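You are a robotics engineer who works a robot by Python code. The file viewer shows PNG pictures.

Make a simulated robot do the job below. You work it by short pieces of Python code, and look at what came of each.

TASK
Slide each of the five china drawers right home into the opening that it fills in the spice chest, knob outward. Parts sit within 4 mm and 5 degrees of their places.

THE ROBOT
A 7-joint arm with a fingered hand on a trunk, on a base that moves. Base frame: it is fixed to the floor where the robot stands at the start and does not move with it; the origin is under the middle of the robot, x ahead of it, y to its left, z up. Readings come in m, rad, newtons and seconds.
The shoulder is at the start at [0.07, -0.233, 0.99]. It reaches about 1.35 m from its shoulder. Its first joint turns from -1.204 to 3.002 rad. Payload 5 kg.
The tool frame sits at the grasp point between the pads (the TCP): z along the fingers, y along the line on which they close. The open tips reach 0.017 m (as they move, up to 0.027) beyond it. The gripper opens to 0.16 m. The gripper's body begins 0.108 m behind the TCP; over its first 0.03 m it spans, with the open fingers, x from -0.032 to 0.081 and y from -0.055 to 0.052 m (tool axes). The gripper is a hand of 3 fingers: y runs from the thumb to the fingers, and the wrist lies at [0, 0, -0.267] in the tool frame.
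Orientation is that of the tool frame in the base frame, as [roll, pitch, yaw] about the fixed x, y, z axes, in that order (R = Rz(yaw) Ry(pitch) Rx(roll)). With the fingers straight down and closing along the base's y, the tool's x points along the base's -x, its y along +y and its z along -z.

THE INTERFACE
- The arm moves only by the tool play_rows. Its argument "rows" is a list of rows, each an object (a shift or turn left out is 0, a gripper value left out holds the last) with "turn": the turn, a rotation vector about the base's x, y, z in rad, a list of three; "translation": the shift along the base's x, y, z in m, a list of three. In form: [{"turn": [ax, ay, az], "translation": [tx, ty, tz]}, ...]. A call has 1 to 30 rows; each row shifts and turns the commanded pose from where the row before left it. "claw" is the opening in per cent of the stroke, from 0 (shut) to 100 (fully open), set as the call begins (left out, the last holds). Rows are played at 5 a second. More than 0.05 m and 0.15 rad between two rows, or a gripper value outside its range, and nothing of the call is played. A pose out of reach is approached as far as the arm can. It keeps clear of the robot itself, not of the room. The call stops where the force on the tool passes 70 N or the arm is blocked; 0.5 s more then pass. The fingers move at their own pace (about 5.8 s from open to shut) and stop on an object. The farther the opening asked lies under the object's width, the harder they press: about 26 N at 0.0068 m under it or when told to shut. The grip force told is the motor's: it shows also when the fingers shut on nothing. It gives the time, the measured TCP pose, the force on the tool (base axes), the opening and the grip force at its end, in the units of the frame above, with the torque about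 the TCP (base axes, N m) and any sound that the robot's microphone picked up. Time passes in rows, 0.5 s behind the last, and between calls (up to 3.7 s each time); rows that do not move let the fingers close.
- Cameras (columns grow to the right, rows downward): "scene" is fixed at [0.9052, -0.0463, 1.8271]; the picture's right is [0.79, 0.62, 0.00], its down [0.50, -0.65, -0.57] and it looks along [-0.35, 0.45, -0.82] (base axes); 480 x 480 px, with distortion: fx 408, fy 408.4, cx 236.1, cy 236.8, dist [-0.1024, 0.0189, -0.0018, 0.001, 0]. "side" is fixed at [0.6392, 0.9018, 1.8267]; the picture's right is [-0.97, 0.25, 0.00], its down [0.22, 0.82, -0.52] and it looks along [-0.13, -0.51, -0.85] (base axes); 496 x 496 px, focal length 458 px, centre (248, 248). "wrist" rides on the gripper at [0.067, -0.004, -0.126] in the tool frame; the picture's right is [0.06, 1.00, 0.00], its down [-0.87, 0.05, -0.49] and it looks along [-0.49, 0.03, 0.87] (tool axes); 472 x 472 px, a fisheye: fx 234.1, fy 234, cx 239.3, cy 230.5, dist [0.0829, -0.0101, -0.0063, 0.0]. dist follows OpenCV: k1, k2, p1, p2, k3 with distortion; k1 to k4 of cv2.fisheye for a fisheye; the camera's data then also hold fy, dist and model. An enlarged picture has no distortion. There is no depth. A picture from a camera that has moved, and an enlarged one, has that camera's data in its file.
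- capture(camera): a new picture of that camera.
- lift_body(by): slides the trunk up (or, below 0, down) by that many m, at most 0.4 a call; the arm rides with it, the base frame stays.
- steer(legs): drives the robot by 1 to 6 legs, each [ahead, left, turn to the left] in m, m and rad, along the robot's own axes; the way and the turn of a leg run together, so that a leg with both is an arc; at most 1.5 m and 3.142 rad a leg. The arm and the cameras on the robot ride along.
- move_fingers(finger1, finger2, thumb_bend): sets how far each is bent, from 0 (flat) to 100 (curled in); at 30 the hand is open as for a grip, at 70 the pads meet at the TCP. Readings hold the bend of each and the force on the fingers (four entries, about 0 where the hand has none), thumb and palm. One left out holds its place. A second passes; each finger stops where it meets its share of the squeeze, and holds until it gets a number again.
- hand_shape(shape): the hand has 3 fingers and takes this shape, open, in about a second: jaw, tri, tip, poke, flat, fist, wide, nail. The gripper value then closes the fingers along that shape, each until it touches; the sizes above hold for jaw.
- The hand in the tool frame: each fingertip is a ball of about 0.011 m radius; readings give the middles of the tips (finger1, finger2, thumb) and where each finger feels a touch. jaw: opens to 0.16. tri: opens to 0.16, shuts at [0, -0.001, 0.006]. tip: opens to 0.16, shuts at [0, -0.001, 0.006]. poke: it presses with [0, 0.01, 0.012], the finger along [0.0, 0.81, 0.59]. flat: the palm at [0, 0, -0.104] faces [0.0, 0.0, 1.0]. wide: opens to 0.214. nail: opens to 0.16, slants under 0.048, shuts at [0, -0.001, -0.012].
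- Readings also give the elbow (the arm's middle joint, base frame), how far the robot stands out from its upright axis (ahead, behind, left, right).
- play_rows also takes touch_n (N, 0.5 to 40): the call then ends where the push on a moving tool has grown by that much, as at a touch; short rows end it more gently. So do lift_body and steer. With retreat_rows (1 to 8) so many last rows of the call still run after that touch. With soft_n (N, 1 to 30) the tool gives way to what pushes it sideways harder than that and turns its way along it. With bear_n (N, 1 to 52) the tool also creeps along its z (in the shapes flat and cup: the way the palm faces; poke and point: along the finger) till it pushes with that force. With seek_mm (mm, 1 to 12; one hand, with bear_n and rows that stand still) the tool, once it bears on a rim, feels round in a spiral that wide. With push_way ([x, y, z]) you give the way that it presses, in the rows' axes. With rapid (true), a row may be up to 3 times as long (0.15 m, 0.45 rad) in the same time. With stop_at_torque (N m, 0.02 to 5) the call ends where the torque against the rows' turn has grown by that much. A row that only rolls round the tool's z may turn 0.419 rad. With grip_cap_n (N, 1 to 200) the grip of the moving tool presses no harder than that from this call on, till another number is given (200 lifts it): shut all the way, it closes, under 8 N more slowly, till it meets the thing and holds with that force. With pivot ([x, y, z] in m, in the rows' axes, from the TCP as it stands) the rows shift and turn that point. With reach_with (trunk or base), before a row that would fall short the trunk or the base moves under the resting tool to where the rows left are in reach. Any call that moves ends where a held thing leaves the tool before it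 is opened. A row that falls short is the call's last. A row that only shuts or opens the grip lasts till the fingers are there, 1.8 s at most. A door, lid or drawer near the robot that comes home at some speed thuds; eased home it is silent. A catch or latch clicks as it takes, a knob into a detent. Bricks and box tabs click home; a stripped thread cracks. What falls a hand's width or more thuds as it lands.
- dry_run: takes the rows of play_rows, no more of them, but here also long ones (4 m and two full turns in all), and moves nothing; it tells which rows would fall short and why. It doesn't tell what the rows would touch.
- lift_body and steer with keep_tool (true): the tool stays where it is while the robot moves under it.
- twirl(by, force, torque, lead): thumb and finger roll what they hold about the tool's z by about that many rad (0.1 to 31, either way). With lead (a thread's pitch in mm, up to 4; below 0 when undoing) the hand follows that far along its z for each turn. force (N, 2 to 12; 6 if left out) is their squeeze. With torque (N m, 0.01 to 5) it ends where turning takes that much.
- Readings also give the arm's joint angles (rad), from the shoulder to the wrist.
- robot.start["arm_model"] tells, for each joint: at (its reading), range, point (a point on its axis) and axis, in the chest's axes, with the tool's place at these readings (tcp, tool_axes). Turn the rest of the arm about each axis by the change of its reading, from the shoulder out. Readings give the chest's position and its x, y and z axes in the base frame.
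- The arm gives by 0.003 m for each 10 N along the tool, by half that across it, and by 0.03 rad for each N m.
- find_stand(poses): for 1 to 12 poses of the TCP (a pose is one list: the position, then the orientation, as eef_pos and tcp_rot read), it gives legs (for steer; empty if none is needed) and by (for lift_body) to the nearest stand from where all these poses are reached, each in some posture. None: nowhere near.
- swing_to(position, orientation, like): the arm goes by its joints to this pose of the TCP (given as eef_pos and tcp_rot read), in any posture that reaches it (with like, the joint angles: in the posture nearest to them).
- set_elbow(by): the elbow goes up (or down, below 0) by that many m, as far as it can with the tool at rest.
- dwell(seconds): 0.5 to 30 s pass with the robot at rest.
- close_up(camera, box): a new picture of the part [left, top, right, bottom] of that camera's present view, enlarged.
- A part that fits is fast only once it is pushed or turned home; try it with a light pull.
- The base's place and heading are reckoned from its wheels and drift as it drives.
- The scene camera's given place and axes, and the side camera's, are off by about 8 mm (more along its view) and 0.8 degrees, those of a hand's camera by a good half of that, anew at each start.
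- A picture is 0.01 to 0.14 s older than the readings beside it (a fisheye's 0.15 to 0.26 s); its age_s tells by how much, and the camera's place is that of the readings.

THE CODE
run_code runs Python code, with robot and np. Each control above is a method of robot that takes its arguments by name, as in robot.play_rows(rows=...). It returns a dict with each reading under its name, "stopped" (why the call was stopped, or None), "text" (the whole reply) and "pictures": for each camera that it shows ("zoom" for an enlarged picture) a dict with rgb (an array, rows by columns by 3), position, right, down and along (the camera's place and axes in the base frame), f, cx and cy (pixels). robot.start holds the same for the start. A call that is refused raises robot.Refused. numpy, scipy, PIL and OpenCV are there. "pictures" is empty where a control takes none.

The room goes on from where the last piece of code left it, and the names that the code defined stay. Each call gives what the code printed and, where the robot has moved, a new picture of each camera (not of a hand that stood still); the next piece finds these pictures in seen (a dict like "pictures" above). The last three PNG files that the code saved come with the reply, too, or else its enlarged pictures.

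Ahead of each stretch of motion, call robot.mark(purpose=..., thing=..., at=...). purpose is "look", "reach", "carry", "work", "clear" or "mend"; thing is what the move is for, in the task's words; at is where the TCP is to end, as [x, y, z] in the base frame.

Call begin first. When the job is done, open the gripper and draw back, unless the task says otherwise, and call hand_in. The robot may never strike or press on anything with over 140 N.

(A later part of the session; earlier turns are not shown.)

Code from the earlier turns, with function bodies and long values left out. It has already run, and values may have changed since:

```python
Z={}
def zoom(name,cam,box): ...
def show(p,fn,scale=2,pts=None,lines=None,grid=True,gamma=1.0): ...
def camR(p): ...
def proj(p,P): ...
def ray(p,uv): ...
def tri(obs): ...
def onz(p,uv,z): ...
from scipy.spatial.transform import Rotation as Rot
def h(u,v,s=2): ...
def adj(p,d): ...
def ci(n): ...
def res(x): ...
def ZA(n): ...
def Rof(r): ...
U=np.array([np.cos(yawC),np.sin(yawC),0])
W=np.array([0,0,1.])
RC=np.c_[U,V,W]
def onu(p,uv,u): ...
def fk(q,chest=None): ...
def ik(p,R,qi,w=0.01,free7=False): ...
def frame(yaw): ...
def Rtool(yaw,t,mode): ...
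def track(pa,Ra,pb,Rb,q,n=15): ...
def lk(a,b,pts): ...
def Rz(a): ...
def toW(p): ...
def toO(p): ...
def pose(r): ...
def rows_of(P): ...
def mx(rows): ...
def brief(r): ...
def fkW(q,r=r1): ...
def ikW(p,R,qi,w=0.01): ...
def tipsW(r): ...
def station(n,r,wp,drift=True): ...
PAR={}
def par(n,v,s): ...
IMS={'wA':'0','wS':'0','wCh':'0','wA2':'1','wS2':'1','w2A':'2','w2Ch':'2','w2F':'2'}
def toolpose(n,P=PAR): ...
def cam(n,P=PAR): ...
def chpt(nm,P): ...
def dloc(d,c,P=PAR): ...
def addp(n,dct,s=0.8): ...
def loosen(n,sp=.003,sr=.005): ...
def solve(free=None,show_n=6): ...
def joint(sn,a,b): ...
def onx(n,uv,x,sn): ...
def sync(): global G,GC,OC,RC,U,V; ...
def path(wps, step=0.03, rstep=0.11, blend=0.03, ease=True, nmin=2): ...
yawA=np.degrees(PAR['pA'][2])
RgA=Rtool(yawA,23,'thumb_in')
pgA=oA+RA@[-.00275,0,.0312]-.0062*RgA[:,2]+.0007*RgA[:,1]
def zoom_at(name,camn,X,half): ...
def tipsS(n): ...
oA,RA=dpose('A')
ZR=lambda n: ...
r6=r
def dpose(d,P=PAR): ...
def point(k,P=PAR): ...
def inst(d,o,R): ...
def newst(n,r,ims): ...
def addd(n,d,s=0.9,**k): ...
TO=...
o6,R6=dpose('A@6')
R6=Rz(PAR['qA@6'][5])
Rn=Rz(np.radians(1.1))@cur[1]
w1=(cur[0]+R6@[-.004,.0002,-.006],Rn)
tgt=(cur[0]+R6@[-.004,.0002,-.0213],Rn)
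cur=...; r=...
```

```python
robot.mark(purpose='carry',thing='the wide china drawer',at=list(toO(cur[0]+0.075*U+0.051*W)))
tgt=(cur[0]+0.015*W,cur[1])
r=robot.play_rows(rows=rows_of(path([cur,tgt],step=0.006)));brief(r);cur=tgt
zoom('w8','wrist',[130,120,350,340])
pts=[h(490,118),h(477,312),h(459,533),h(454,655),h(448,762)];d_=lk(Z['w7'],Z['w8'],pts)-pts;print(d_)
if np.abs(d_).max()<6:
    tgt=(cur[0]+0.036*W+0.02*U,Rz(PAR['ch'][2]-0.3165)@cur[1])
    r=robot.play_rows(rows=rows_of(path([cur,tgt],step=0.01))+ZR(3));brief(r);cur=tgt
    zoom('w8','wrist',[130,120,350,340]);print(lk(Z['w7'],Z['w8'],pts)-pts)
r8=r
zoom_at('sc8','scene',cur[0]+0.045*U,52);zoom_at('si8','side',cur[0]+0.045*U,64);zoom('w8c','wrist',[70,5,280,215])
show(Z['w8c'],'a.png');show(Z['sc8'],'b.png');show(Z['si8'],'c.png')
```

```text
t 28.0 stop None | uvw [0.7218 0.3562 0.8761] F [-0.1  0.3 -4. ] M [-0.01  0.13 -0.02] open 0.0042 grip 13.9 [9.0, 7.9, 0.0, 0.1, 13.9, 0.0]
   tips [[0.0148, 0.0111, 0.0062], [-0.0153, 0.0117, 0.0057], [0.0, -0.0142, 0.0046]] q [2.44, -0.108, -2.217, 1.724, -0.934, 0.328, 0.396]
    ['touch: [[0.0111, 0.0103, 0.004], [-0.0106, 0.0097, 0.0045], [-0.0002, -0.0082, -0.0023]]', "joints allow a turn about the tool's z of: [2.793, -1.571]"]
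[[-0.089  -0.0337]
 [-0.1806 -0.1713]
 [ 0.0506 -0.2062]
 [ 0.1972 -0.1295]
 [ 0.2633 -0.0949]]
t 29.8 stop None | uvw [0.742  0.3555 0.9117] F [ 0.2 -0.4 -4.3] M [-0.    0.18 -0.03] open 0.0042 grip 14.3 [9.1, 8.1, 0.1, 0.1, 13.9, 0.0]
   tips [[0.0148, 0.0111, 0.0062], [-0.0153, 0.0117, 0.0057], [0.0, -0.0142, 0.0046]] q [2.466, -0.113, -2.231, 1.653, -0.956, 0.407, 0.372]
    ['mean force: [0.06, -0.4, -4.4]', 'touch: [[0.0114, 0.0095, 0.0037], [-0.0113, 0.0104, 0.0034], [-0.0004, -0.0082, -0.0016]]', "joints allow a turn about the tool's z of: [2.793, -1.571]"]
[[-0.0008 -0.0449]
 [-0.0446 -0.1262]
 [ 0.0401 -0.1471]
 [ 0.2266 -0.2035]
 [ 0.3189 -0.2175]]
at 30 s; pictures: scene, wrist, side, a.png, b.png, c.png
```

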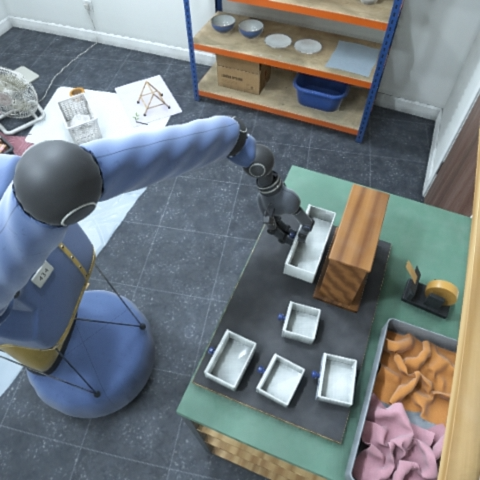

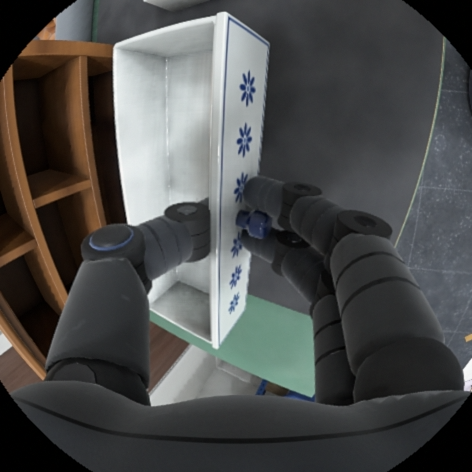

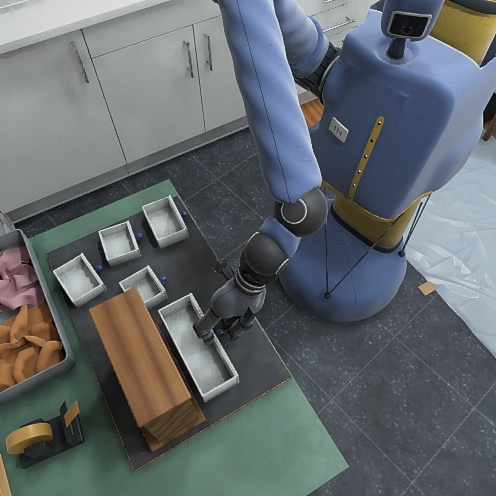

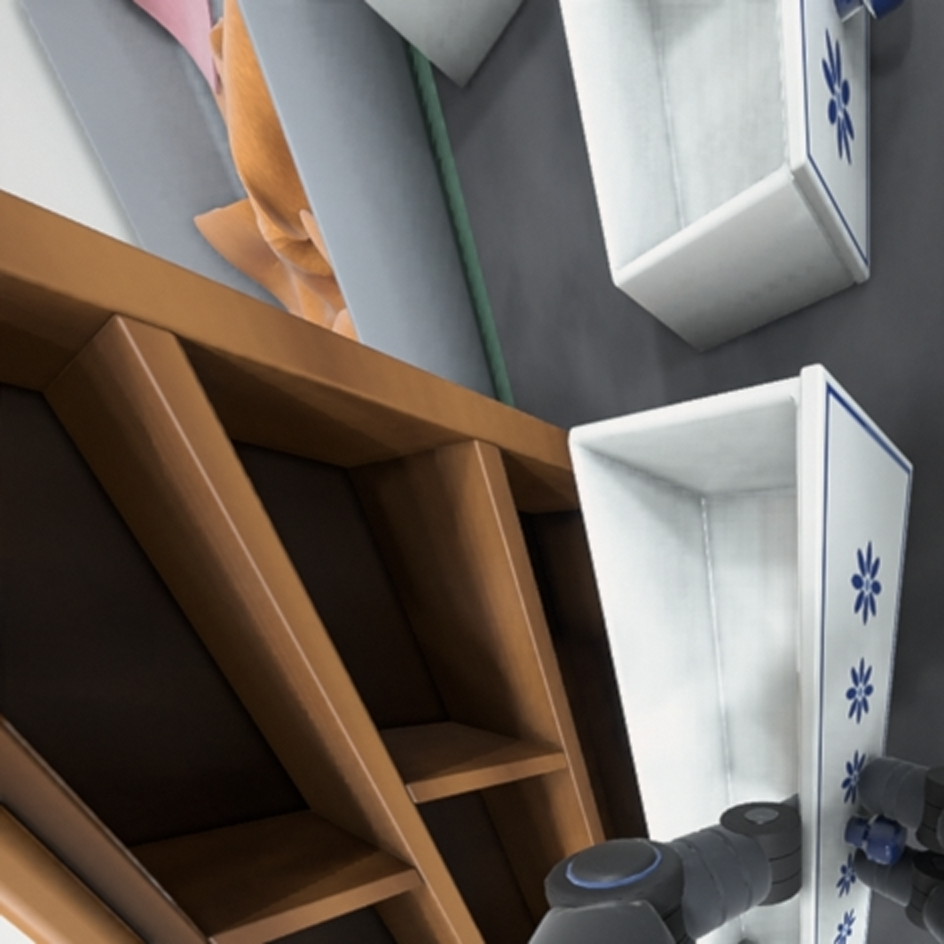

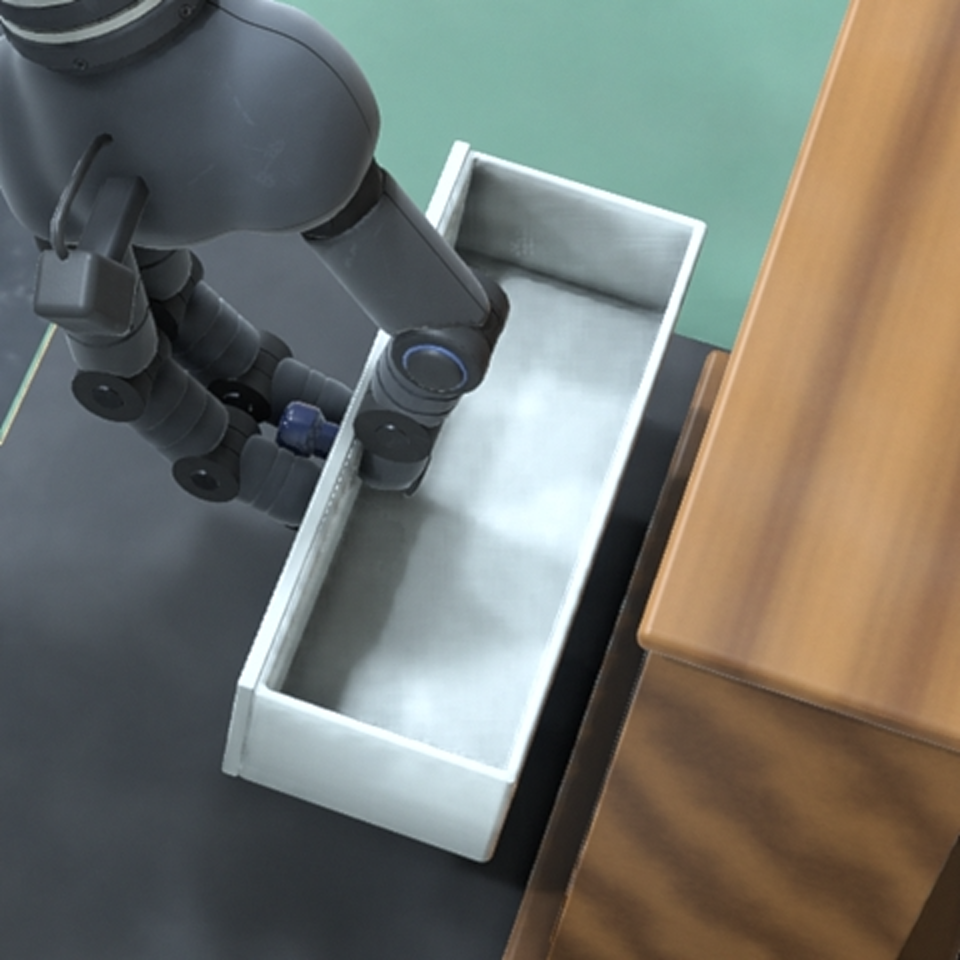

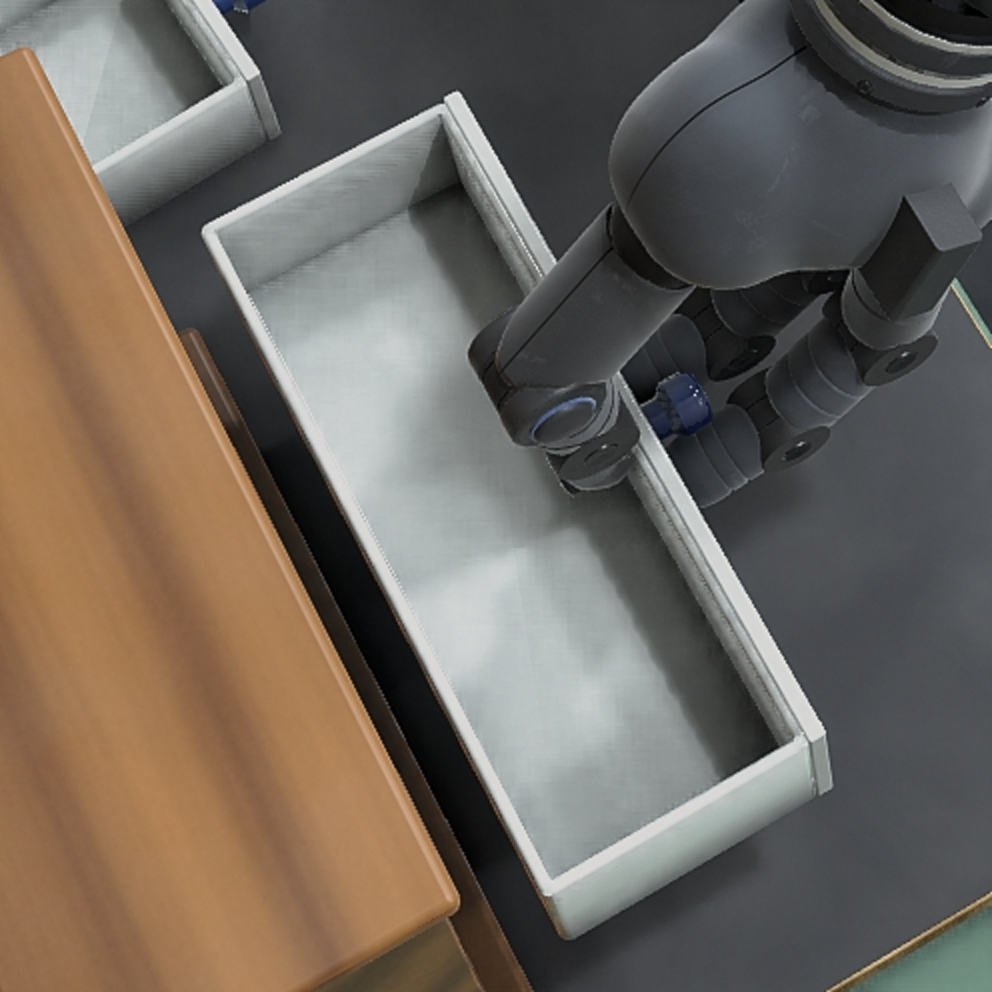

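```python
newst('8',r8,['w8','w8c']);inst('A@8',o6+0.023*U+0.05*W,RC)
addp('w8',{'A@8_f%d'%(i+1):uv for i,uv in enumerate([(490,118),(477,312),(459,533),(454.4,654.6),(448.6,761.6)])},0.6)
addd('w8','A@8',FLb=(492,785))
addd('w8c','A@8',FR=(821,364),FRb=(914,466),BR=(568,430),f0=(867,584),f1=(859,692),f2=(853,778))
addp('w8c',dict(chD_br=(118,314),chE_tr=(173,333),chE_br=(474,439),chA_tr=(498,448),chE_bl=(561,750),chB_br=(567,766),chE_tl=(406,785),chB_tr=(416,804),chD_bl=(413,867),chC_br=(421,884),chD_tl=(207,938),E_FL=(804,160),E_FLb=(869,278),E_BL=(613,283)),1.2)
addd('sc8','A@8',FL=(457,140),FR=(238,682),BL=(707,222),BR=(514,783),FRb=(223,771))
addd('si8','A@8',FR=(459,91),FL=(826,733),BR=(201,228),BL=(548,897),FLb=(833,787))
for n in '0123': loosen(n,.004,.009)
SD=solve();sync()
for k in ['w','G','S2','S3','S6','S8','ch','chz','chv','zm','dA','dd','qA@8']: print(k,PAR[k],SD[k])
def ch(p): return (np.array(p)-OC)@RC
for k in ['T_FL','T_FR','T_BL','T_BR','chA_bl','chA_br','chA_tl','chA_tr','A@8_BL','A@8_BR','A@8_BLb','A@8_BRb','A@8_FLb','A@8_FRb']: print(k,ch(point(k)))
```

```text
rms 0.67 [(('2', 2, 'scH3'), -3.2), (('chE_br', 'w2A'), -3.0), (('A@8_f3', 'w8'), 3.0), (('2', 0, 'scH3'), -2.9), (('2', 1, 'scH3'), -2.9), (('3', 1, 'si3'), -2.8)]
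w [-0.001   0.0032  0.0031  0.      0.0011  0.0009] [0.0005 0.0005 0.0006 0.0032 0.0028 0.0029]
G [0.0007 0.0001 0.0142] [0.0014 0.0014 0.0024]
S2 [0.0004 0.0021 0.0004 0.0016 0.0168 0.0142] [0.0017 0.0017 0.0017 0.0033 0.0039 0.0037]
S3 [ 0.0017 -0.0014 -0.0039 -0.001  -0.0064 -0.0021] [0.0018 0.0018 0.0018 0.0035 0.004  0.0036]
S6 [ 0.0019  0.0011 -0.0009 -0.0015  0.0057 -0.002 ] [0.0018 0.0018 0.0019 0.0057 0.0066 0.0041]
S8 [ 0.0015 -0.0013 -0.0017 -0.0027 -0.0005 -0.0043] [0.0018 0.0018 0.0018 0.0034 0.0046 0.0038]
ch [0.7242 0.5724 0.2684] [0.0023 0.0023 0.0043]
chz [0.8815 0.9343 0.9404 0.9844 0.9903 1.0265] [0.002  0.0019 0.0018 0.0018 0.0018 0.0017]
chv [ 0.1049 -0.0209 -0.0149  0.0032  0.009 ] [0.0004 0.0003 0.0003 0.0003 0.0003]
zm [0.8316] [0.0019]
dA [0.2085 0.0503] [0.0007 0.0003]
dd [0.0794 0.0003 0.0024] [0.0003 0.0001 0.0003]
qA@8 [0.6236 0.5409 0.8843 0.0062 0.0181 0.2744] [0.0022 0.0022 0.0018 0.0025 0.0051 0.0037]
T_FL [-0.005   0.1201  1.0388]
T_FR [-0.0043 -0.1203  1.0379]
T_BL [0.0891 0.1207 1.04  ]
T_BR [ 0.0908 -0.1201  1.0392]
chA_bl [-0.      0.1049  0.8815]
chA_br [ 0.     -0.1049  0.8815]
chA_tl [-0.      0.1049  0.9343]
chA_tr [ 0.     -0.1049  0.9343]
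A@8_BL [-0.0257  0.1005  0.9314]
A@8_BR [-0.0245 -0.1075  0.9301]
A@8_BLb [-0.0266  0.1008  0.8835]
A@8_BRb [-0.0253 -0.1072  0.8822]
A@8_FLb [-0.1059  0.1006  0.8849]
A@8_FRb [-0.1047 -0.1079  0.8836]
at 30 s; pictures: none, as the robot has not moved
```

```python
def about(cur,piv,rv,d):
    Q=Rot.from_rotvec(RC@np.array(rv,float)).as_matrix();return piv+Q@(cur[0]-piv)+RC@np.array(d,float),Q@cur[1]
cur=toolpose('8');piv=(point('A@8_BL')+point('A@8_BRb'))/2
tgt=about(cur,piv,[-.004,-.013,-.005],[.021,.0033,.0007])
r=robot.play_rows(rows=rows_of(path([cur,tgt],step=0.007)));brief(r);cur=tgt;r9=r
zoom('w9','wrist',[130,120,350,340]);print(lk(Z['w7'],Z['w9'],pts)-pts)
zoom_at('sc9','scene',cur[0]+0.035*U,52);zoom_at('si9','side',cur[0]+0.035*U,64);zoom('w9c','wrist',[70,5,280,215])
show(Z['w9c'],'a.png');show(Z['sc9'],'b.png');show(Z['si9'],'c.png')
```

```text
t 31.1 stop None | uvw [0.7629 0.3595 0.9121] F [ 0.4 -0.1 -4.6] M [ 0.    0.2  -0.01] open 0.0042 grip 13.6 [9.1, 8.2, 0.1, 0.0, 13.9, 0.1]
   tips [[0.0148, 0.0111, 0.0062], [-0.0153, 0.0117, 0.0057], [0.0, -0.0142, 0.0046]] q [2.419, -0.105, -2.208, 1.606, -1.018, 0.374, 0.318]
    ['touch: [[0.0109, 0.0105, 0.0047], [-0.0119, 0.0102, 0.0036], [-0.0002, -0.0088, -0.0021]]', "joints allow a turn about the tool's z of: [2.793, -1.745]"]
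[[-0.1805 -0.0482]
 [ 0.0098 -0.1305]
 [ 0.2345 -0.1492]
 [ 0.4942 -0.0454]
 [ 0.6646  0.0319]]
at 31 s; pictures: scene, wrist, side, a.png, b.png, c.png
```

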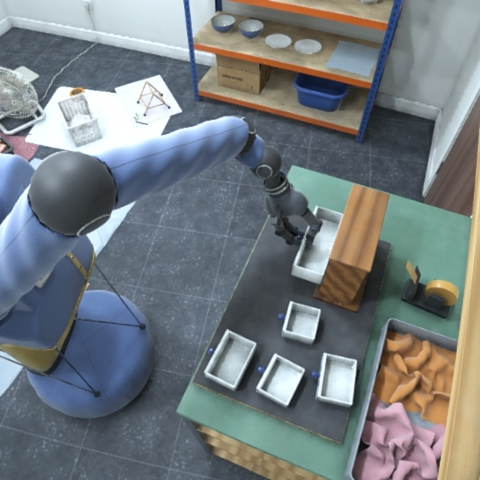

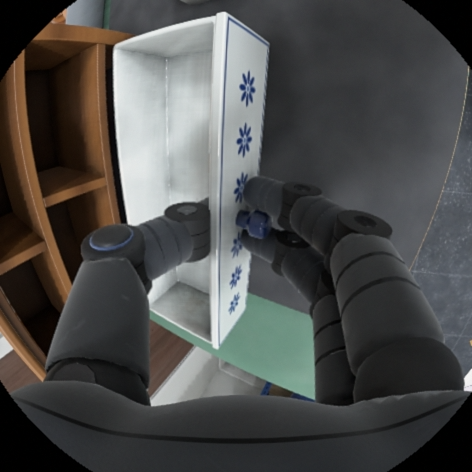

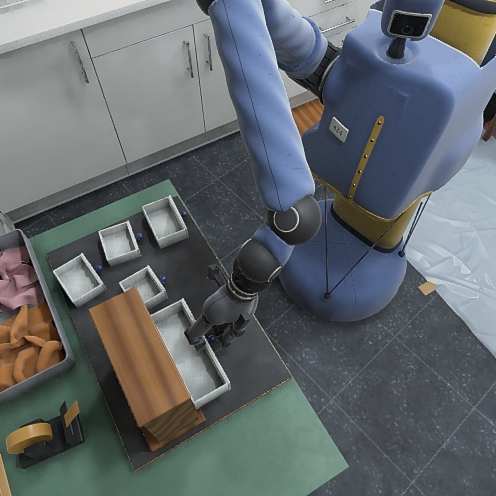

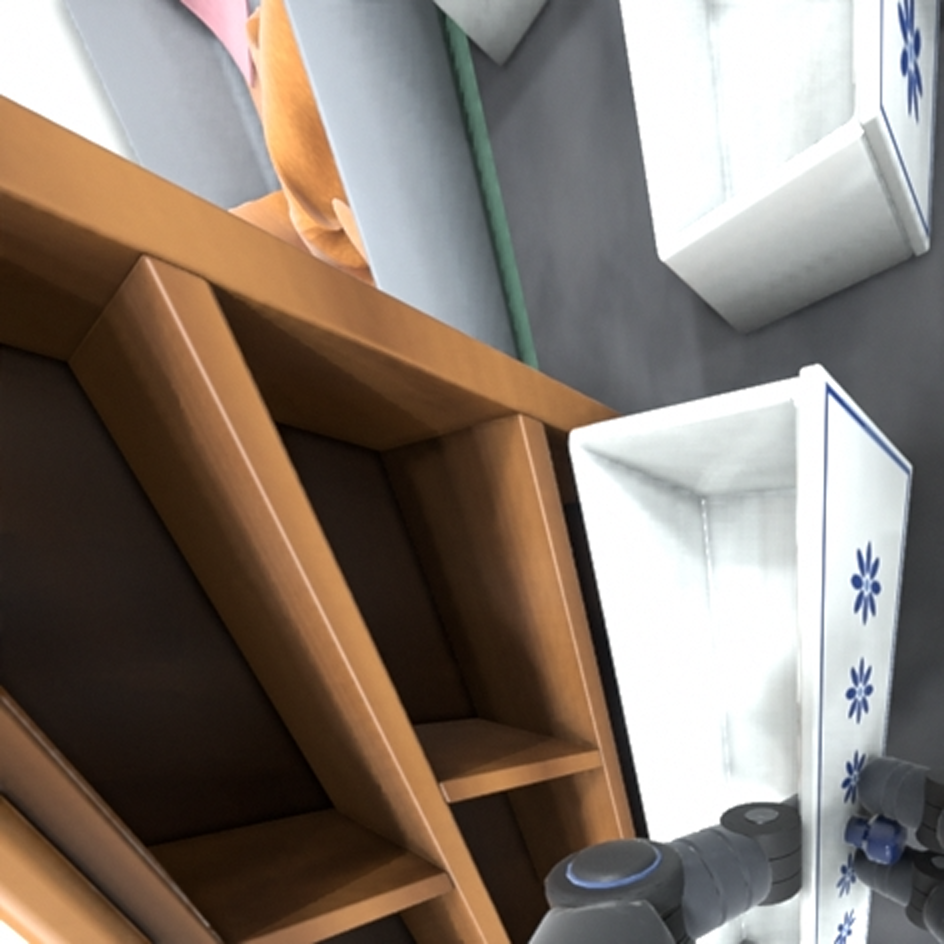

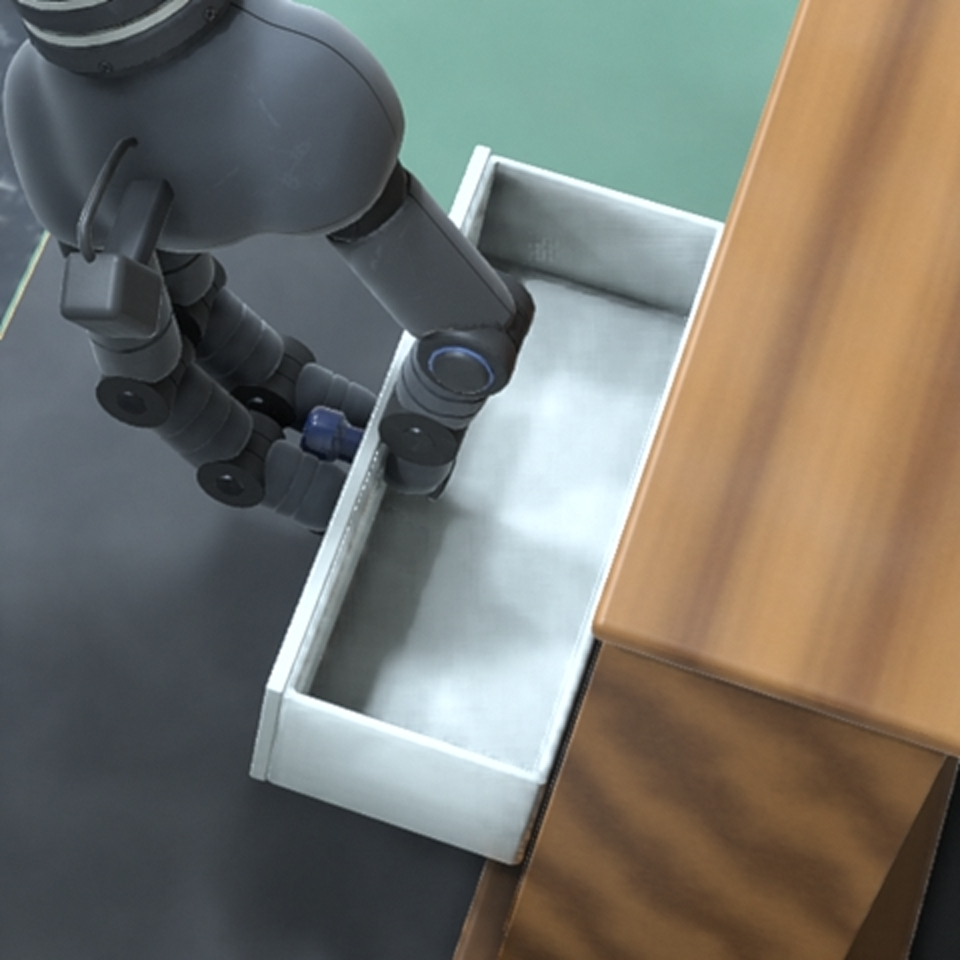

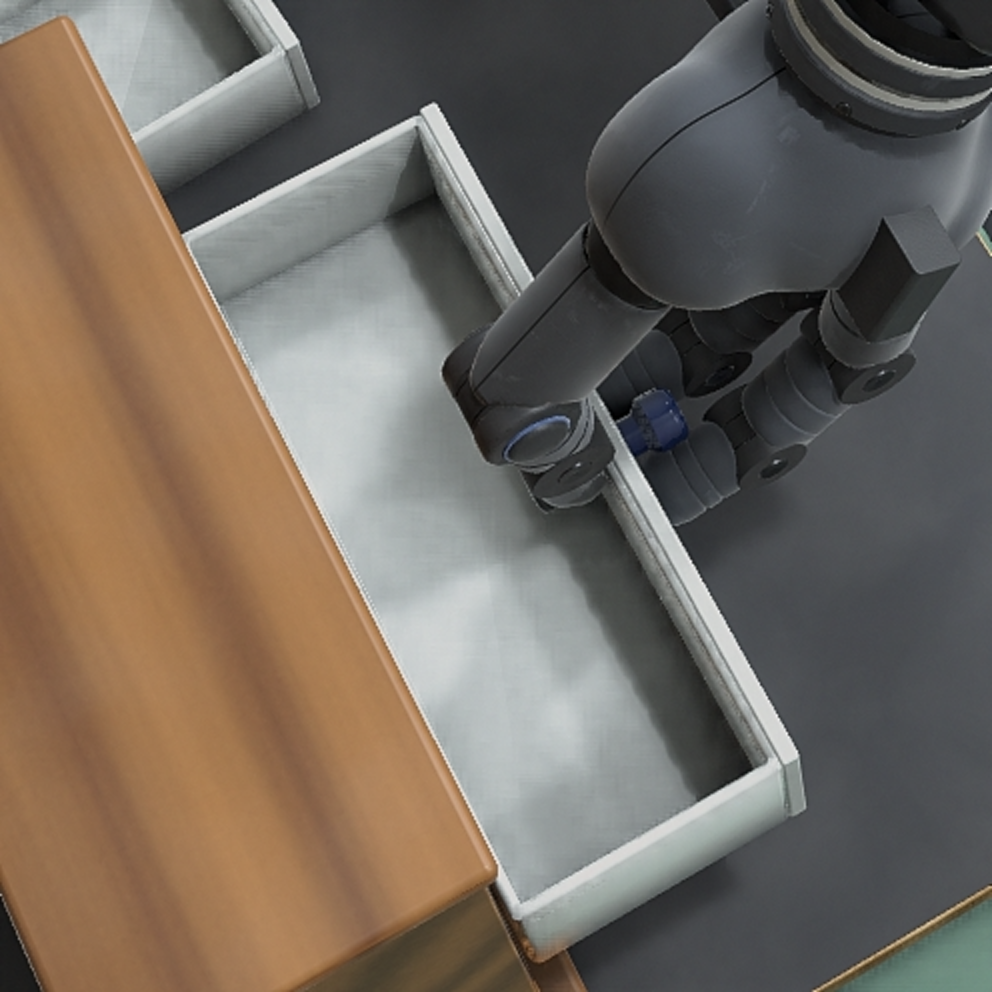

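```python
newst('9',r9,['w9','w9c']);inst('A@9',PAR['qA@8'][:3]+0.021*U,RC)
addp('w9',{'A@9_f%d'%(i+1):uv for i,uv in enumerate([(489.6,118),(477,312),(460.5,533),(455,655),(449.3,762)])},0.6)
addd('w9','A@9',FLb=(493,785))
addd('w9c','A@9',FR=(820,364),FRb=(914,466),BR=(568,430),f0=(867,584),f1=(859,692),f2=(853,778))
addp('w9c',dict(chD_br=(144,254),chE_tr=(208,280),chE_br=(520,414),chA_tr=(543,422),chE_bl=(597,747),chB_br=(602,765),chE_tl=(439,783),chB_tr=(449,803),chD_bl=(444,871),chC_br=(453,888),E_FL=(880,107),E_FLb=(930,249),E_BL=(659,260)),1.2)
addd('sc9','A@9',FL=(478,145),FR=(266,685),BR=(545,784),FRb=(250,775))
addd('si9','A@9',FR=(436,102),FL=(799,754),BL=(516,922),FLb=(806,808))
solve(['S9','qA@9']);print(PAR['S9'],PAR['qA@9'])
for k in ['chA_bl','chA_tr','A@9_BL','A@9_BR','A@9_BLb','A@9_BRb','A@9_FLb','A@9_FRb']: print(k,ch(point(k)))
print(ch(toolpose('9')[0]+toolpose('9')[1]@onx('sc9',(461,371),.016,'9')))
```

```text
rms 0.71 [(('2', 2, 'scH3'), -3.2), (('chE_br', 'w2A'), -3.0), (('A@8_f3', 'w8'), 3.0), (('2', 0, 'scH3'), -2.9), (('2', 1, 'scH3'), -2.9), (('3', 1, 'si3'), -2.8)]
[ 0.002  -0.0004 -0.0022 -0.0031 -0.0018 -0.0038] [ 0.6432  0.5497  0.8837 -0.0002  0.0014  0.2728]
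chA_bl [-0.      0.1049  0.8815]
chA_tr [ 0.     -0.1049  0.9343]
A@9_BL [-0.0051  0.1039  0.9315]
A@9_BR [-0.0042 -0.104   0.9316]
A@9_BLb [-0.0052  0.1039  0.8836]
A@9_BRb [-0.0043 -0.104   0.8836]
A@9_FLb [-0.0846  0.1038  0.8837]
A@9_FRb [-0.0837 -0.1046  0.8837]
[-0.0609 -0.0159  0.9816]
at 31 s; pictures: none, as the robot has not moved
```

```python
cur=toolpose('9');piv=(point('A@9_BL')+point('A@9_BRb'))/2
tgt=about(cur,piv,[0,0,-.002],[.042,0,-.0003])
r=robot.play_rows(rows=rows_of(path([cur,tgt],step=0.005)),touch_n=5);brief(r);cur=tgt;r10=r
zoom('w10','wrist',[130,120,350,340]);print(lk(Z['w7'],Z['w10'],pts)-pts)
zoom_at('sc10','scene',cur[0]+0.015*U,52);zoom_at('si10','side',cur[0]+0.015*U,64)
show(Z['sc10'],'b.png');show(Z['si10'],'c.png')
```

```text
t 33.8 stop None | uvw [0.8054 0.3589 0.9114] F [ 0.4  1.3 -5.1] M [-0.01  0.16  0.02] open 0.0033 grip 14.0 [9.8, 8.8, 0.1, 0.0, 14.7, 0.0]
   tips [[0.0151, 0.012, 0.0068], [-0.0143, 0.0118, 0.0076], [0.0, -0.0142, 0.0046]] q [2.358, -0.087, -2.199, 1.515, -1.065, 0.356, 0.222]
    ['touch: [[0.0105, 0.0098, 0.0047], [-0.0117, 0.0096, 0.004], [0.0005, -0.0084, -0.0023]]', "joints allow a turn about the tool's z of: [2.793, -1.92]"]
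[[  1.4765   0.2069]
 [  1.6267   0.0234]
 [  7.037  -13.2298]
 [  6.4628 -15.8348]
 [  1.812   -0.2258]]
at 34 s; pictures: scene, wrist, side, b.png, c.png
```

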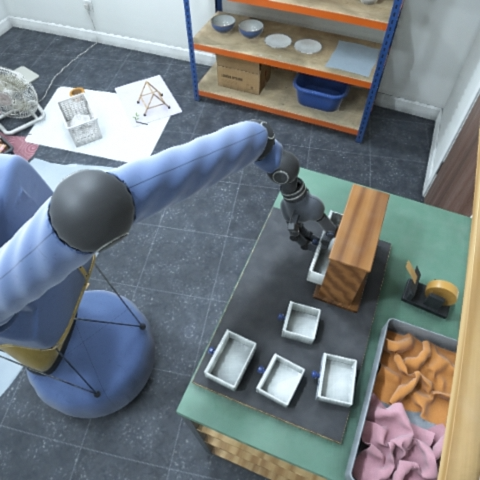

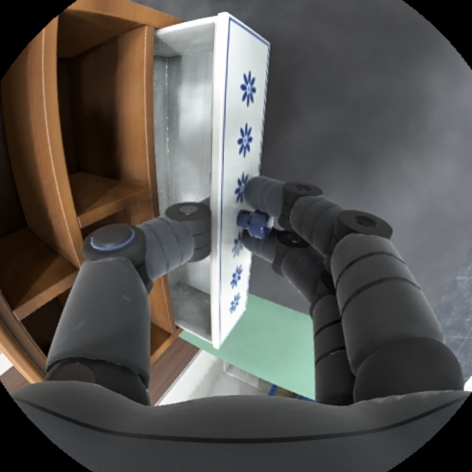

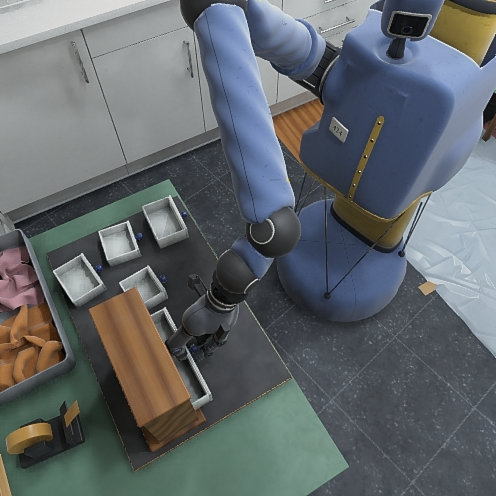

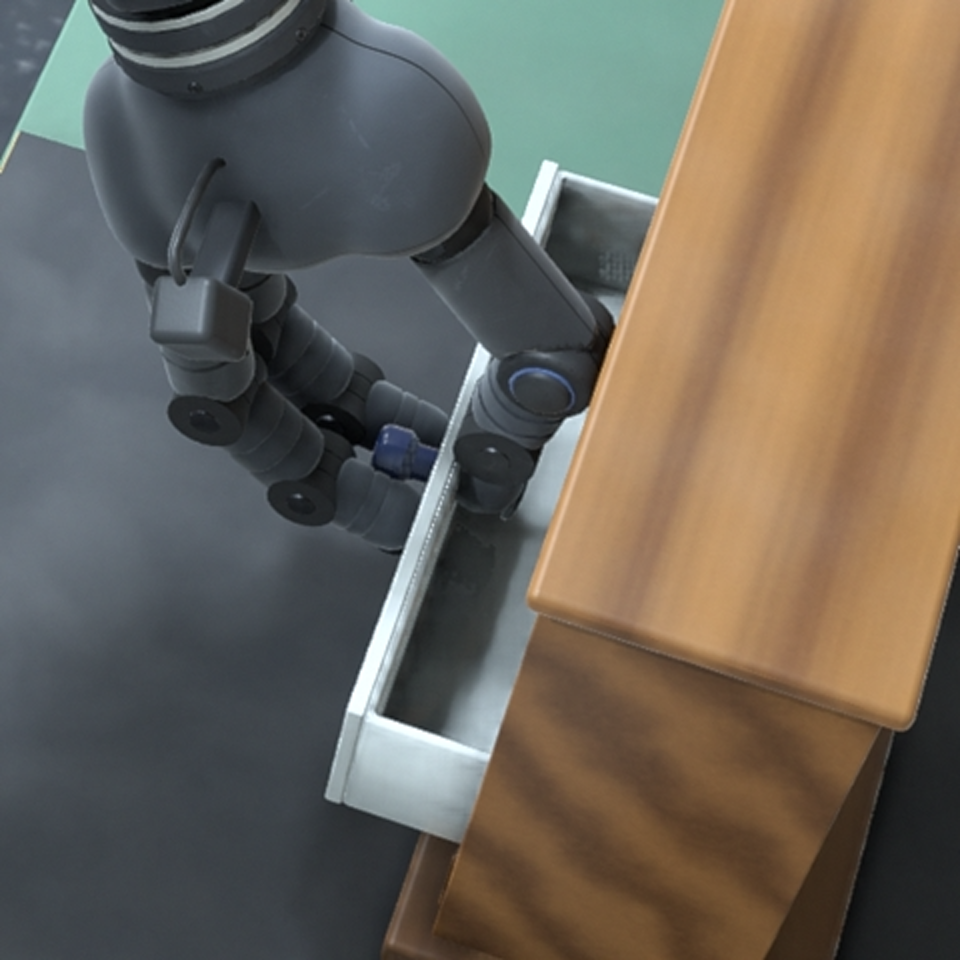

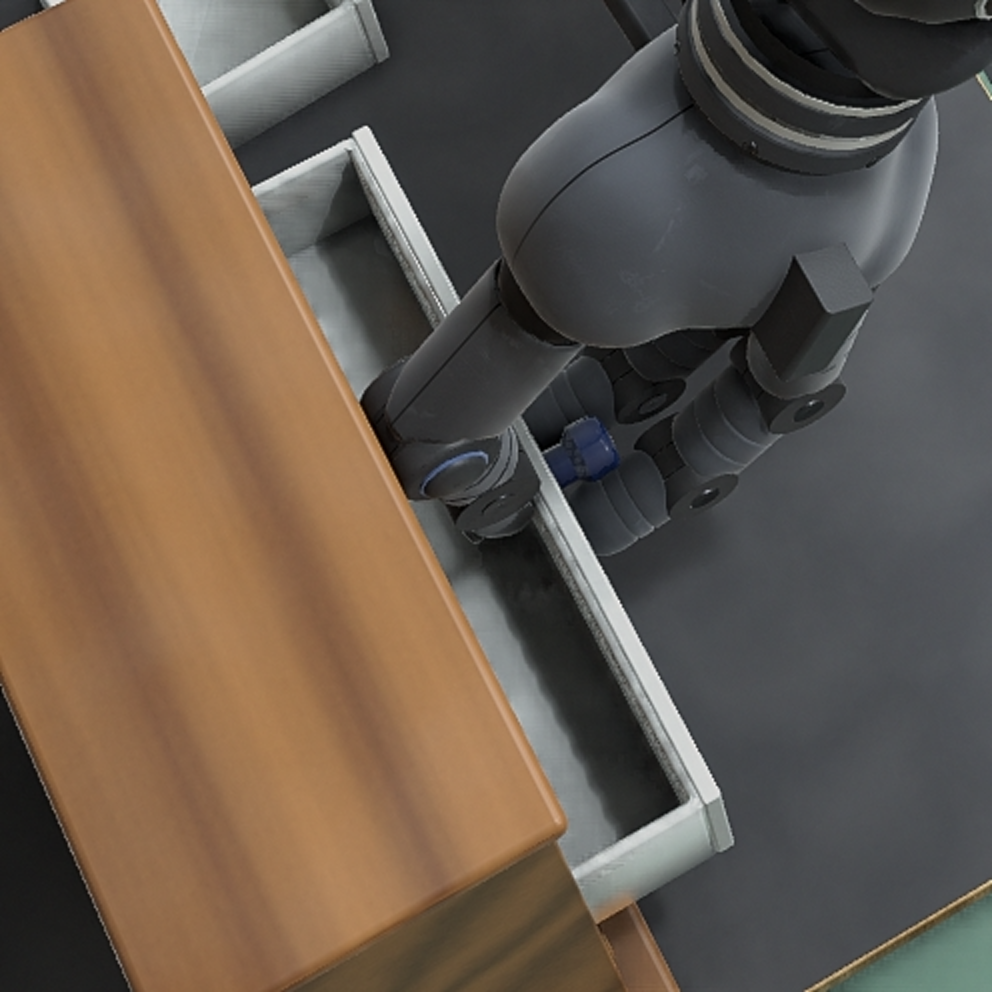

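```python
def sh(cur,d,R=None): return (cur[0]+RC@(np.array(d,float)*1e-3),cur[1] if R is None else R)
robot.mark(purpose='clear',thing='the wide china drawer',at=list(toO(sh(cur,[-10,0,25])[0])))
tgt=sh(cur,[-1,0,-15])
r=robot.play_rows(rows=rows_of(path([cur,tgt],step=0.004)),claw=7.6);brief(r);cur=tgt
zoom_at('sc11','scene',cur[0]+0.015*U,52);show(Z['sc11'],'a.png',gamma=.7)
if max(r['finger forces'])<1.5:
    tgt=sh(cur,[-8.5,0,0])
    r=robot.play_rows(rows=rows_of(path([cur,tgt],step=0.003,ease=False)),claw=24);brief(r);cur=tgt
r11=r
zoom_at('sc11','scene',cur[0]+0.025*U,52);zoom_at('si11','side',cur[0]+0.025*U,64)
show(Z['sc11'],'b.png',gamma=.7);show(Z['si11'],'c.png',gamma=.7)
```

```text
t 35.4 stop None | uvw [0.8033 0.3596 0.8968] F [ 0.5 -0.1 -0.1] M [0.   0.05 0.01] open 0.0126 grip 0.0 [0.1, 0.0, 0.0, 0.0, 0.0, 0.0]
   tips [[0.0149, 0.0161, 0.006], [-0.015, 0.0174, 0.0057], [-0.0007, -0.0179, 0.0055]] q [2.34, -0.089, -2.199, 1.522, -1.066, 0.337, 0.239]
    ["joints allow a turn about the tool's z of: [2.793, -1.92]"]
t 36.5 stop None | uvw [0.7947 0.3599 0.8967] F [-0.4  0.1 -0.5] M [0.02 0.01 0.04] open 0.0385 grip 0.0 [0.0, 0.1, 0.0, 0.0, 0.0, 0.0]
   tips [[0.015, 0.0299, 0.0057], [-0.0151, 0.0297, 0.005], [0.0002, -0.031, 0.0049]] q [2.346, -0.087, -2.189, 1.539, -1.072, 0.333, 0.253]
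    ["joints allow a turn about the tool's z of: [2.793, -1.92]"]
at 36 s; pictures: scene, wrist, side, a.png, b.png, c.png
```

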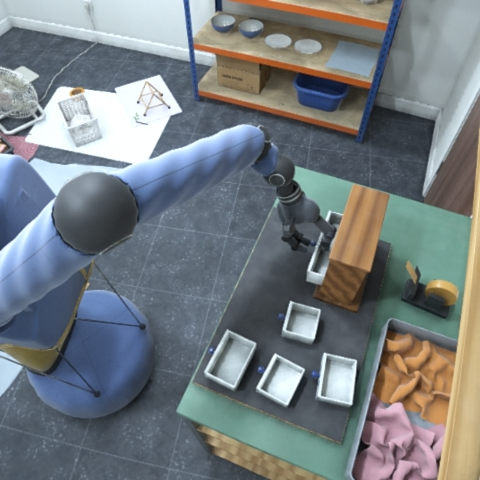

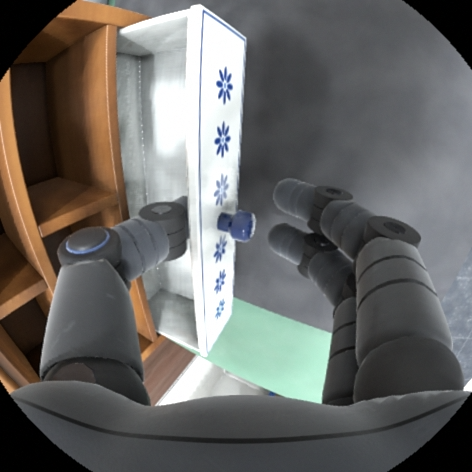

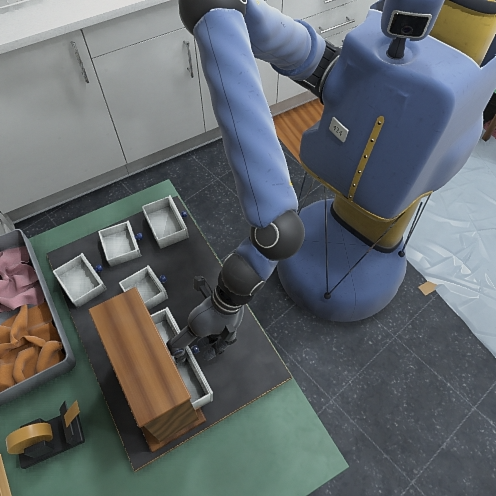

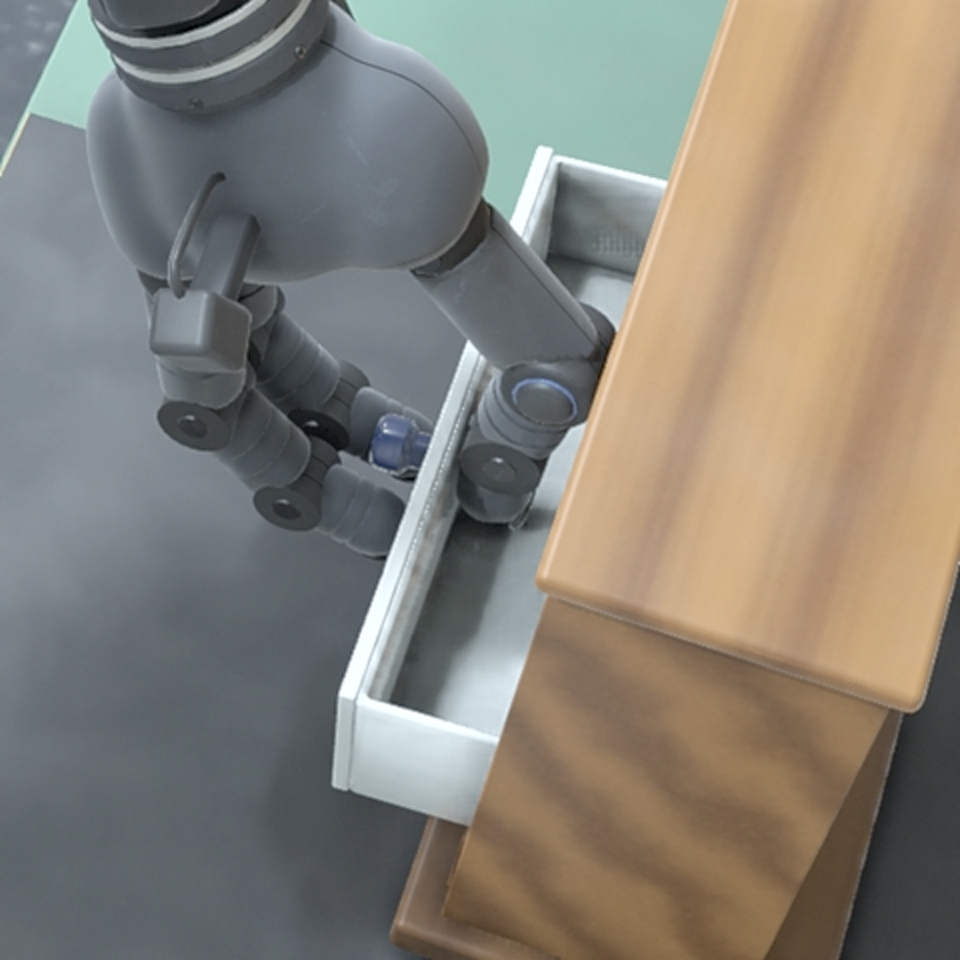

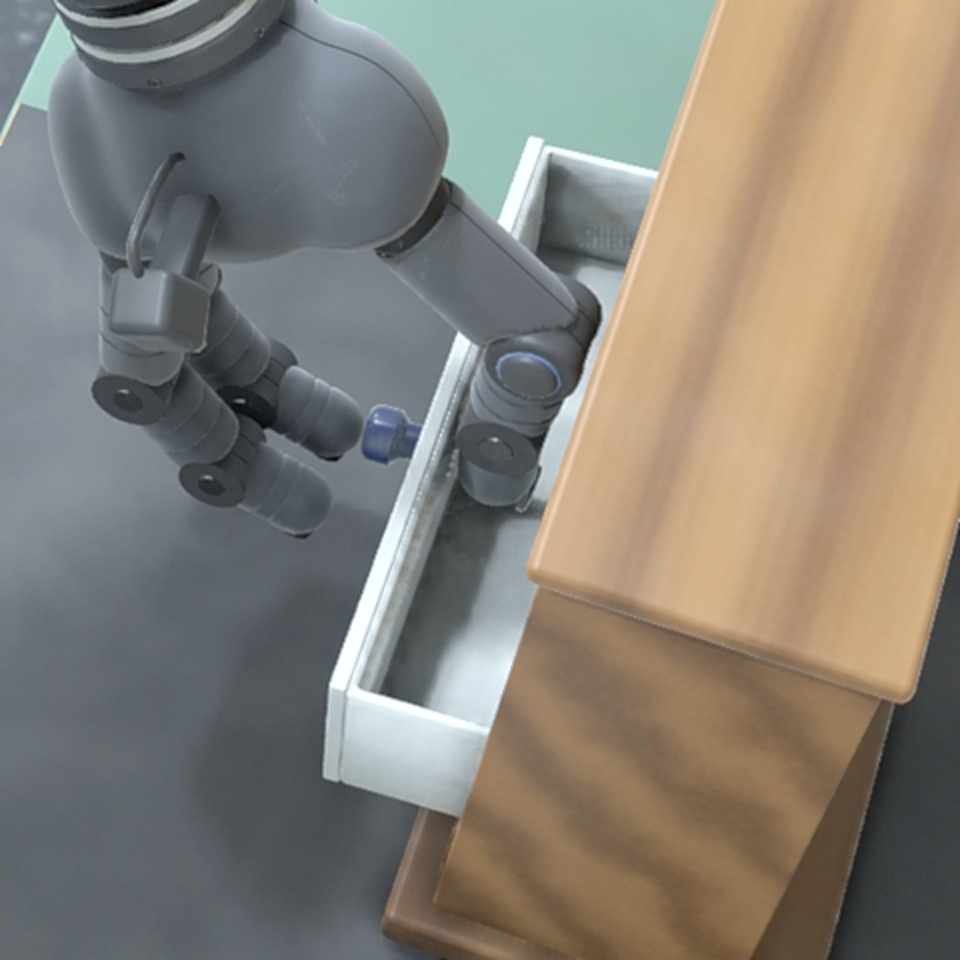

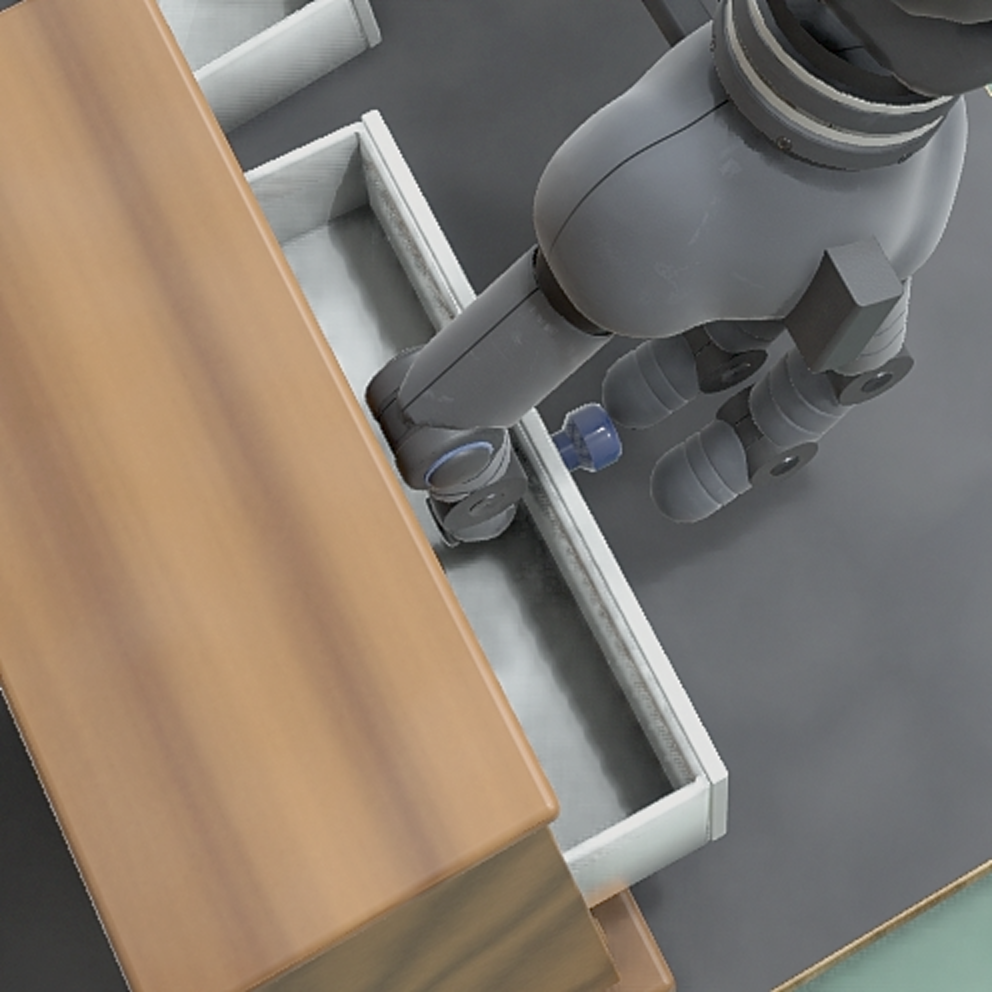

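```python
zoom('w11','wrist',[130,120,350,340]);newst('11',r11,['w11']);inst('A@11',PAR['qA@9'][:3]+0.042*U,RC)
addd('sc11','A@11',FL=(530,136),FR=(329,684),FRb=(323,776))
addd('si11','A@11',FR=(378,109),FL=(727,771),FLb=(726,832))
TO+=[('11',0,'sc11',h(299,502)),('11',1,'sc11',h(330,424)),('11',2,'sc11',h(499,467)),('11',0,'si11',h(638,393)),('11',1,'si11',h(687,486)),('11',2,'si11',h(477,502))]
solve(['S11','qA@11'],2);print(PAR['S11'],PAR['qA@11'])
o_,R_=dpose('A@11');print('knob',ch(o_+R_@[-.0197,0,.025]),'inner top',ch(o_+R_@[.0075,0,.048]),'front bottom',ch(o_));print(ch(tipsS('11')),ch(toolpose('11')[0]),ch(cur[0]))
```

```text
rms 0.71 [(('2', 2, 'scH3'), -3.2), (('chE_br', 'w2A'), -3.0)]
[ 0.0019  0.0002 -0.004  -0.0012 -0.0017  0.0026] [ 0.6843  0.5607  0.8795  0.003  -0.0936  0.2712]
knob [-0.0635 -0.0008  0.9026] inner top [-0.0386 -0.0008  0.928 ] front bottom [-0.0416 -0.0007  0.8795]
[[-0.0762 -0.0151  0.876 ]
 [-0.0761  0.0149  0.8764]
 [-0.0224 -0.0002  0.9046]] [-0.0521 -0.0001  0.8947] [-0.0531 -0.0004  0.8951]
at 36 s; pictures: 095_zoom.png
```

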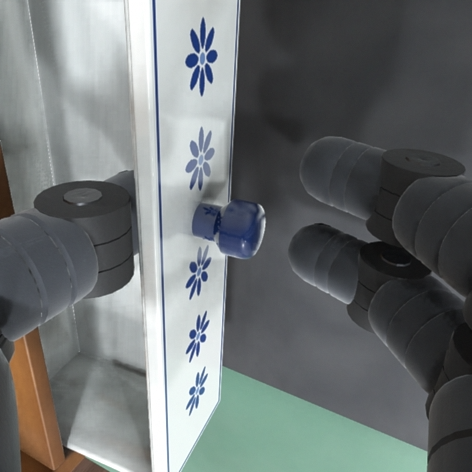

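```python
cur=toolpose('11')
tgt=sh(cur,[-61,-.6,0])
robot.mark(purpose='reach',thing='knob of the wide china drawer',at=list(toO(tgt[0])))
P=path([cur,sh(cur,[0,0,47]),sh(cur,[-61,-.6,47]),tgt],step=0.014,blend=.018)
r=robot.play_rows(rows=rows_of(P));brief(r);cur=tgt
zoom_at('sc12','scene',cur[0]+0.06*U,45);zoom_at('si12','side',cur[0]+0.06*U,55);zoom('w12','wrist',[60,120,280,340])
show(Z['w12'],'a.png',gamma=.7);show(Z['sc12'],'b.png',gamma=.7);show(Z['si12'],'c.png',gamma=.7)
```

```text
t 39.3 stop None | uvw [0.7347 0.3585 0.8964] F [ 0.1 -0.2 -0.2] M [-0.02  0.04 -0.02] open 0.0387 grip 0.1 [0.0, 0.0, 0.0, 0.0, 0.0, 0.1]
   tips [[0.015, 0.0299, 0.0057], [-0.0151, 0.0297, 0.005], [0.0002, -0.031, 0.0049]] q [2.382, -0.084, -2.129, 1.655, -1.094, 0.318, 0.354]
    ["joints allow a turn about the tool's z of: [2.793, -2.269]"]
at 39 s; pictures: scene, wrist, side, a.png, b.png, c.png
```

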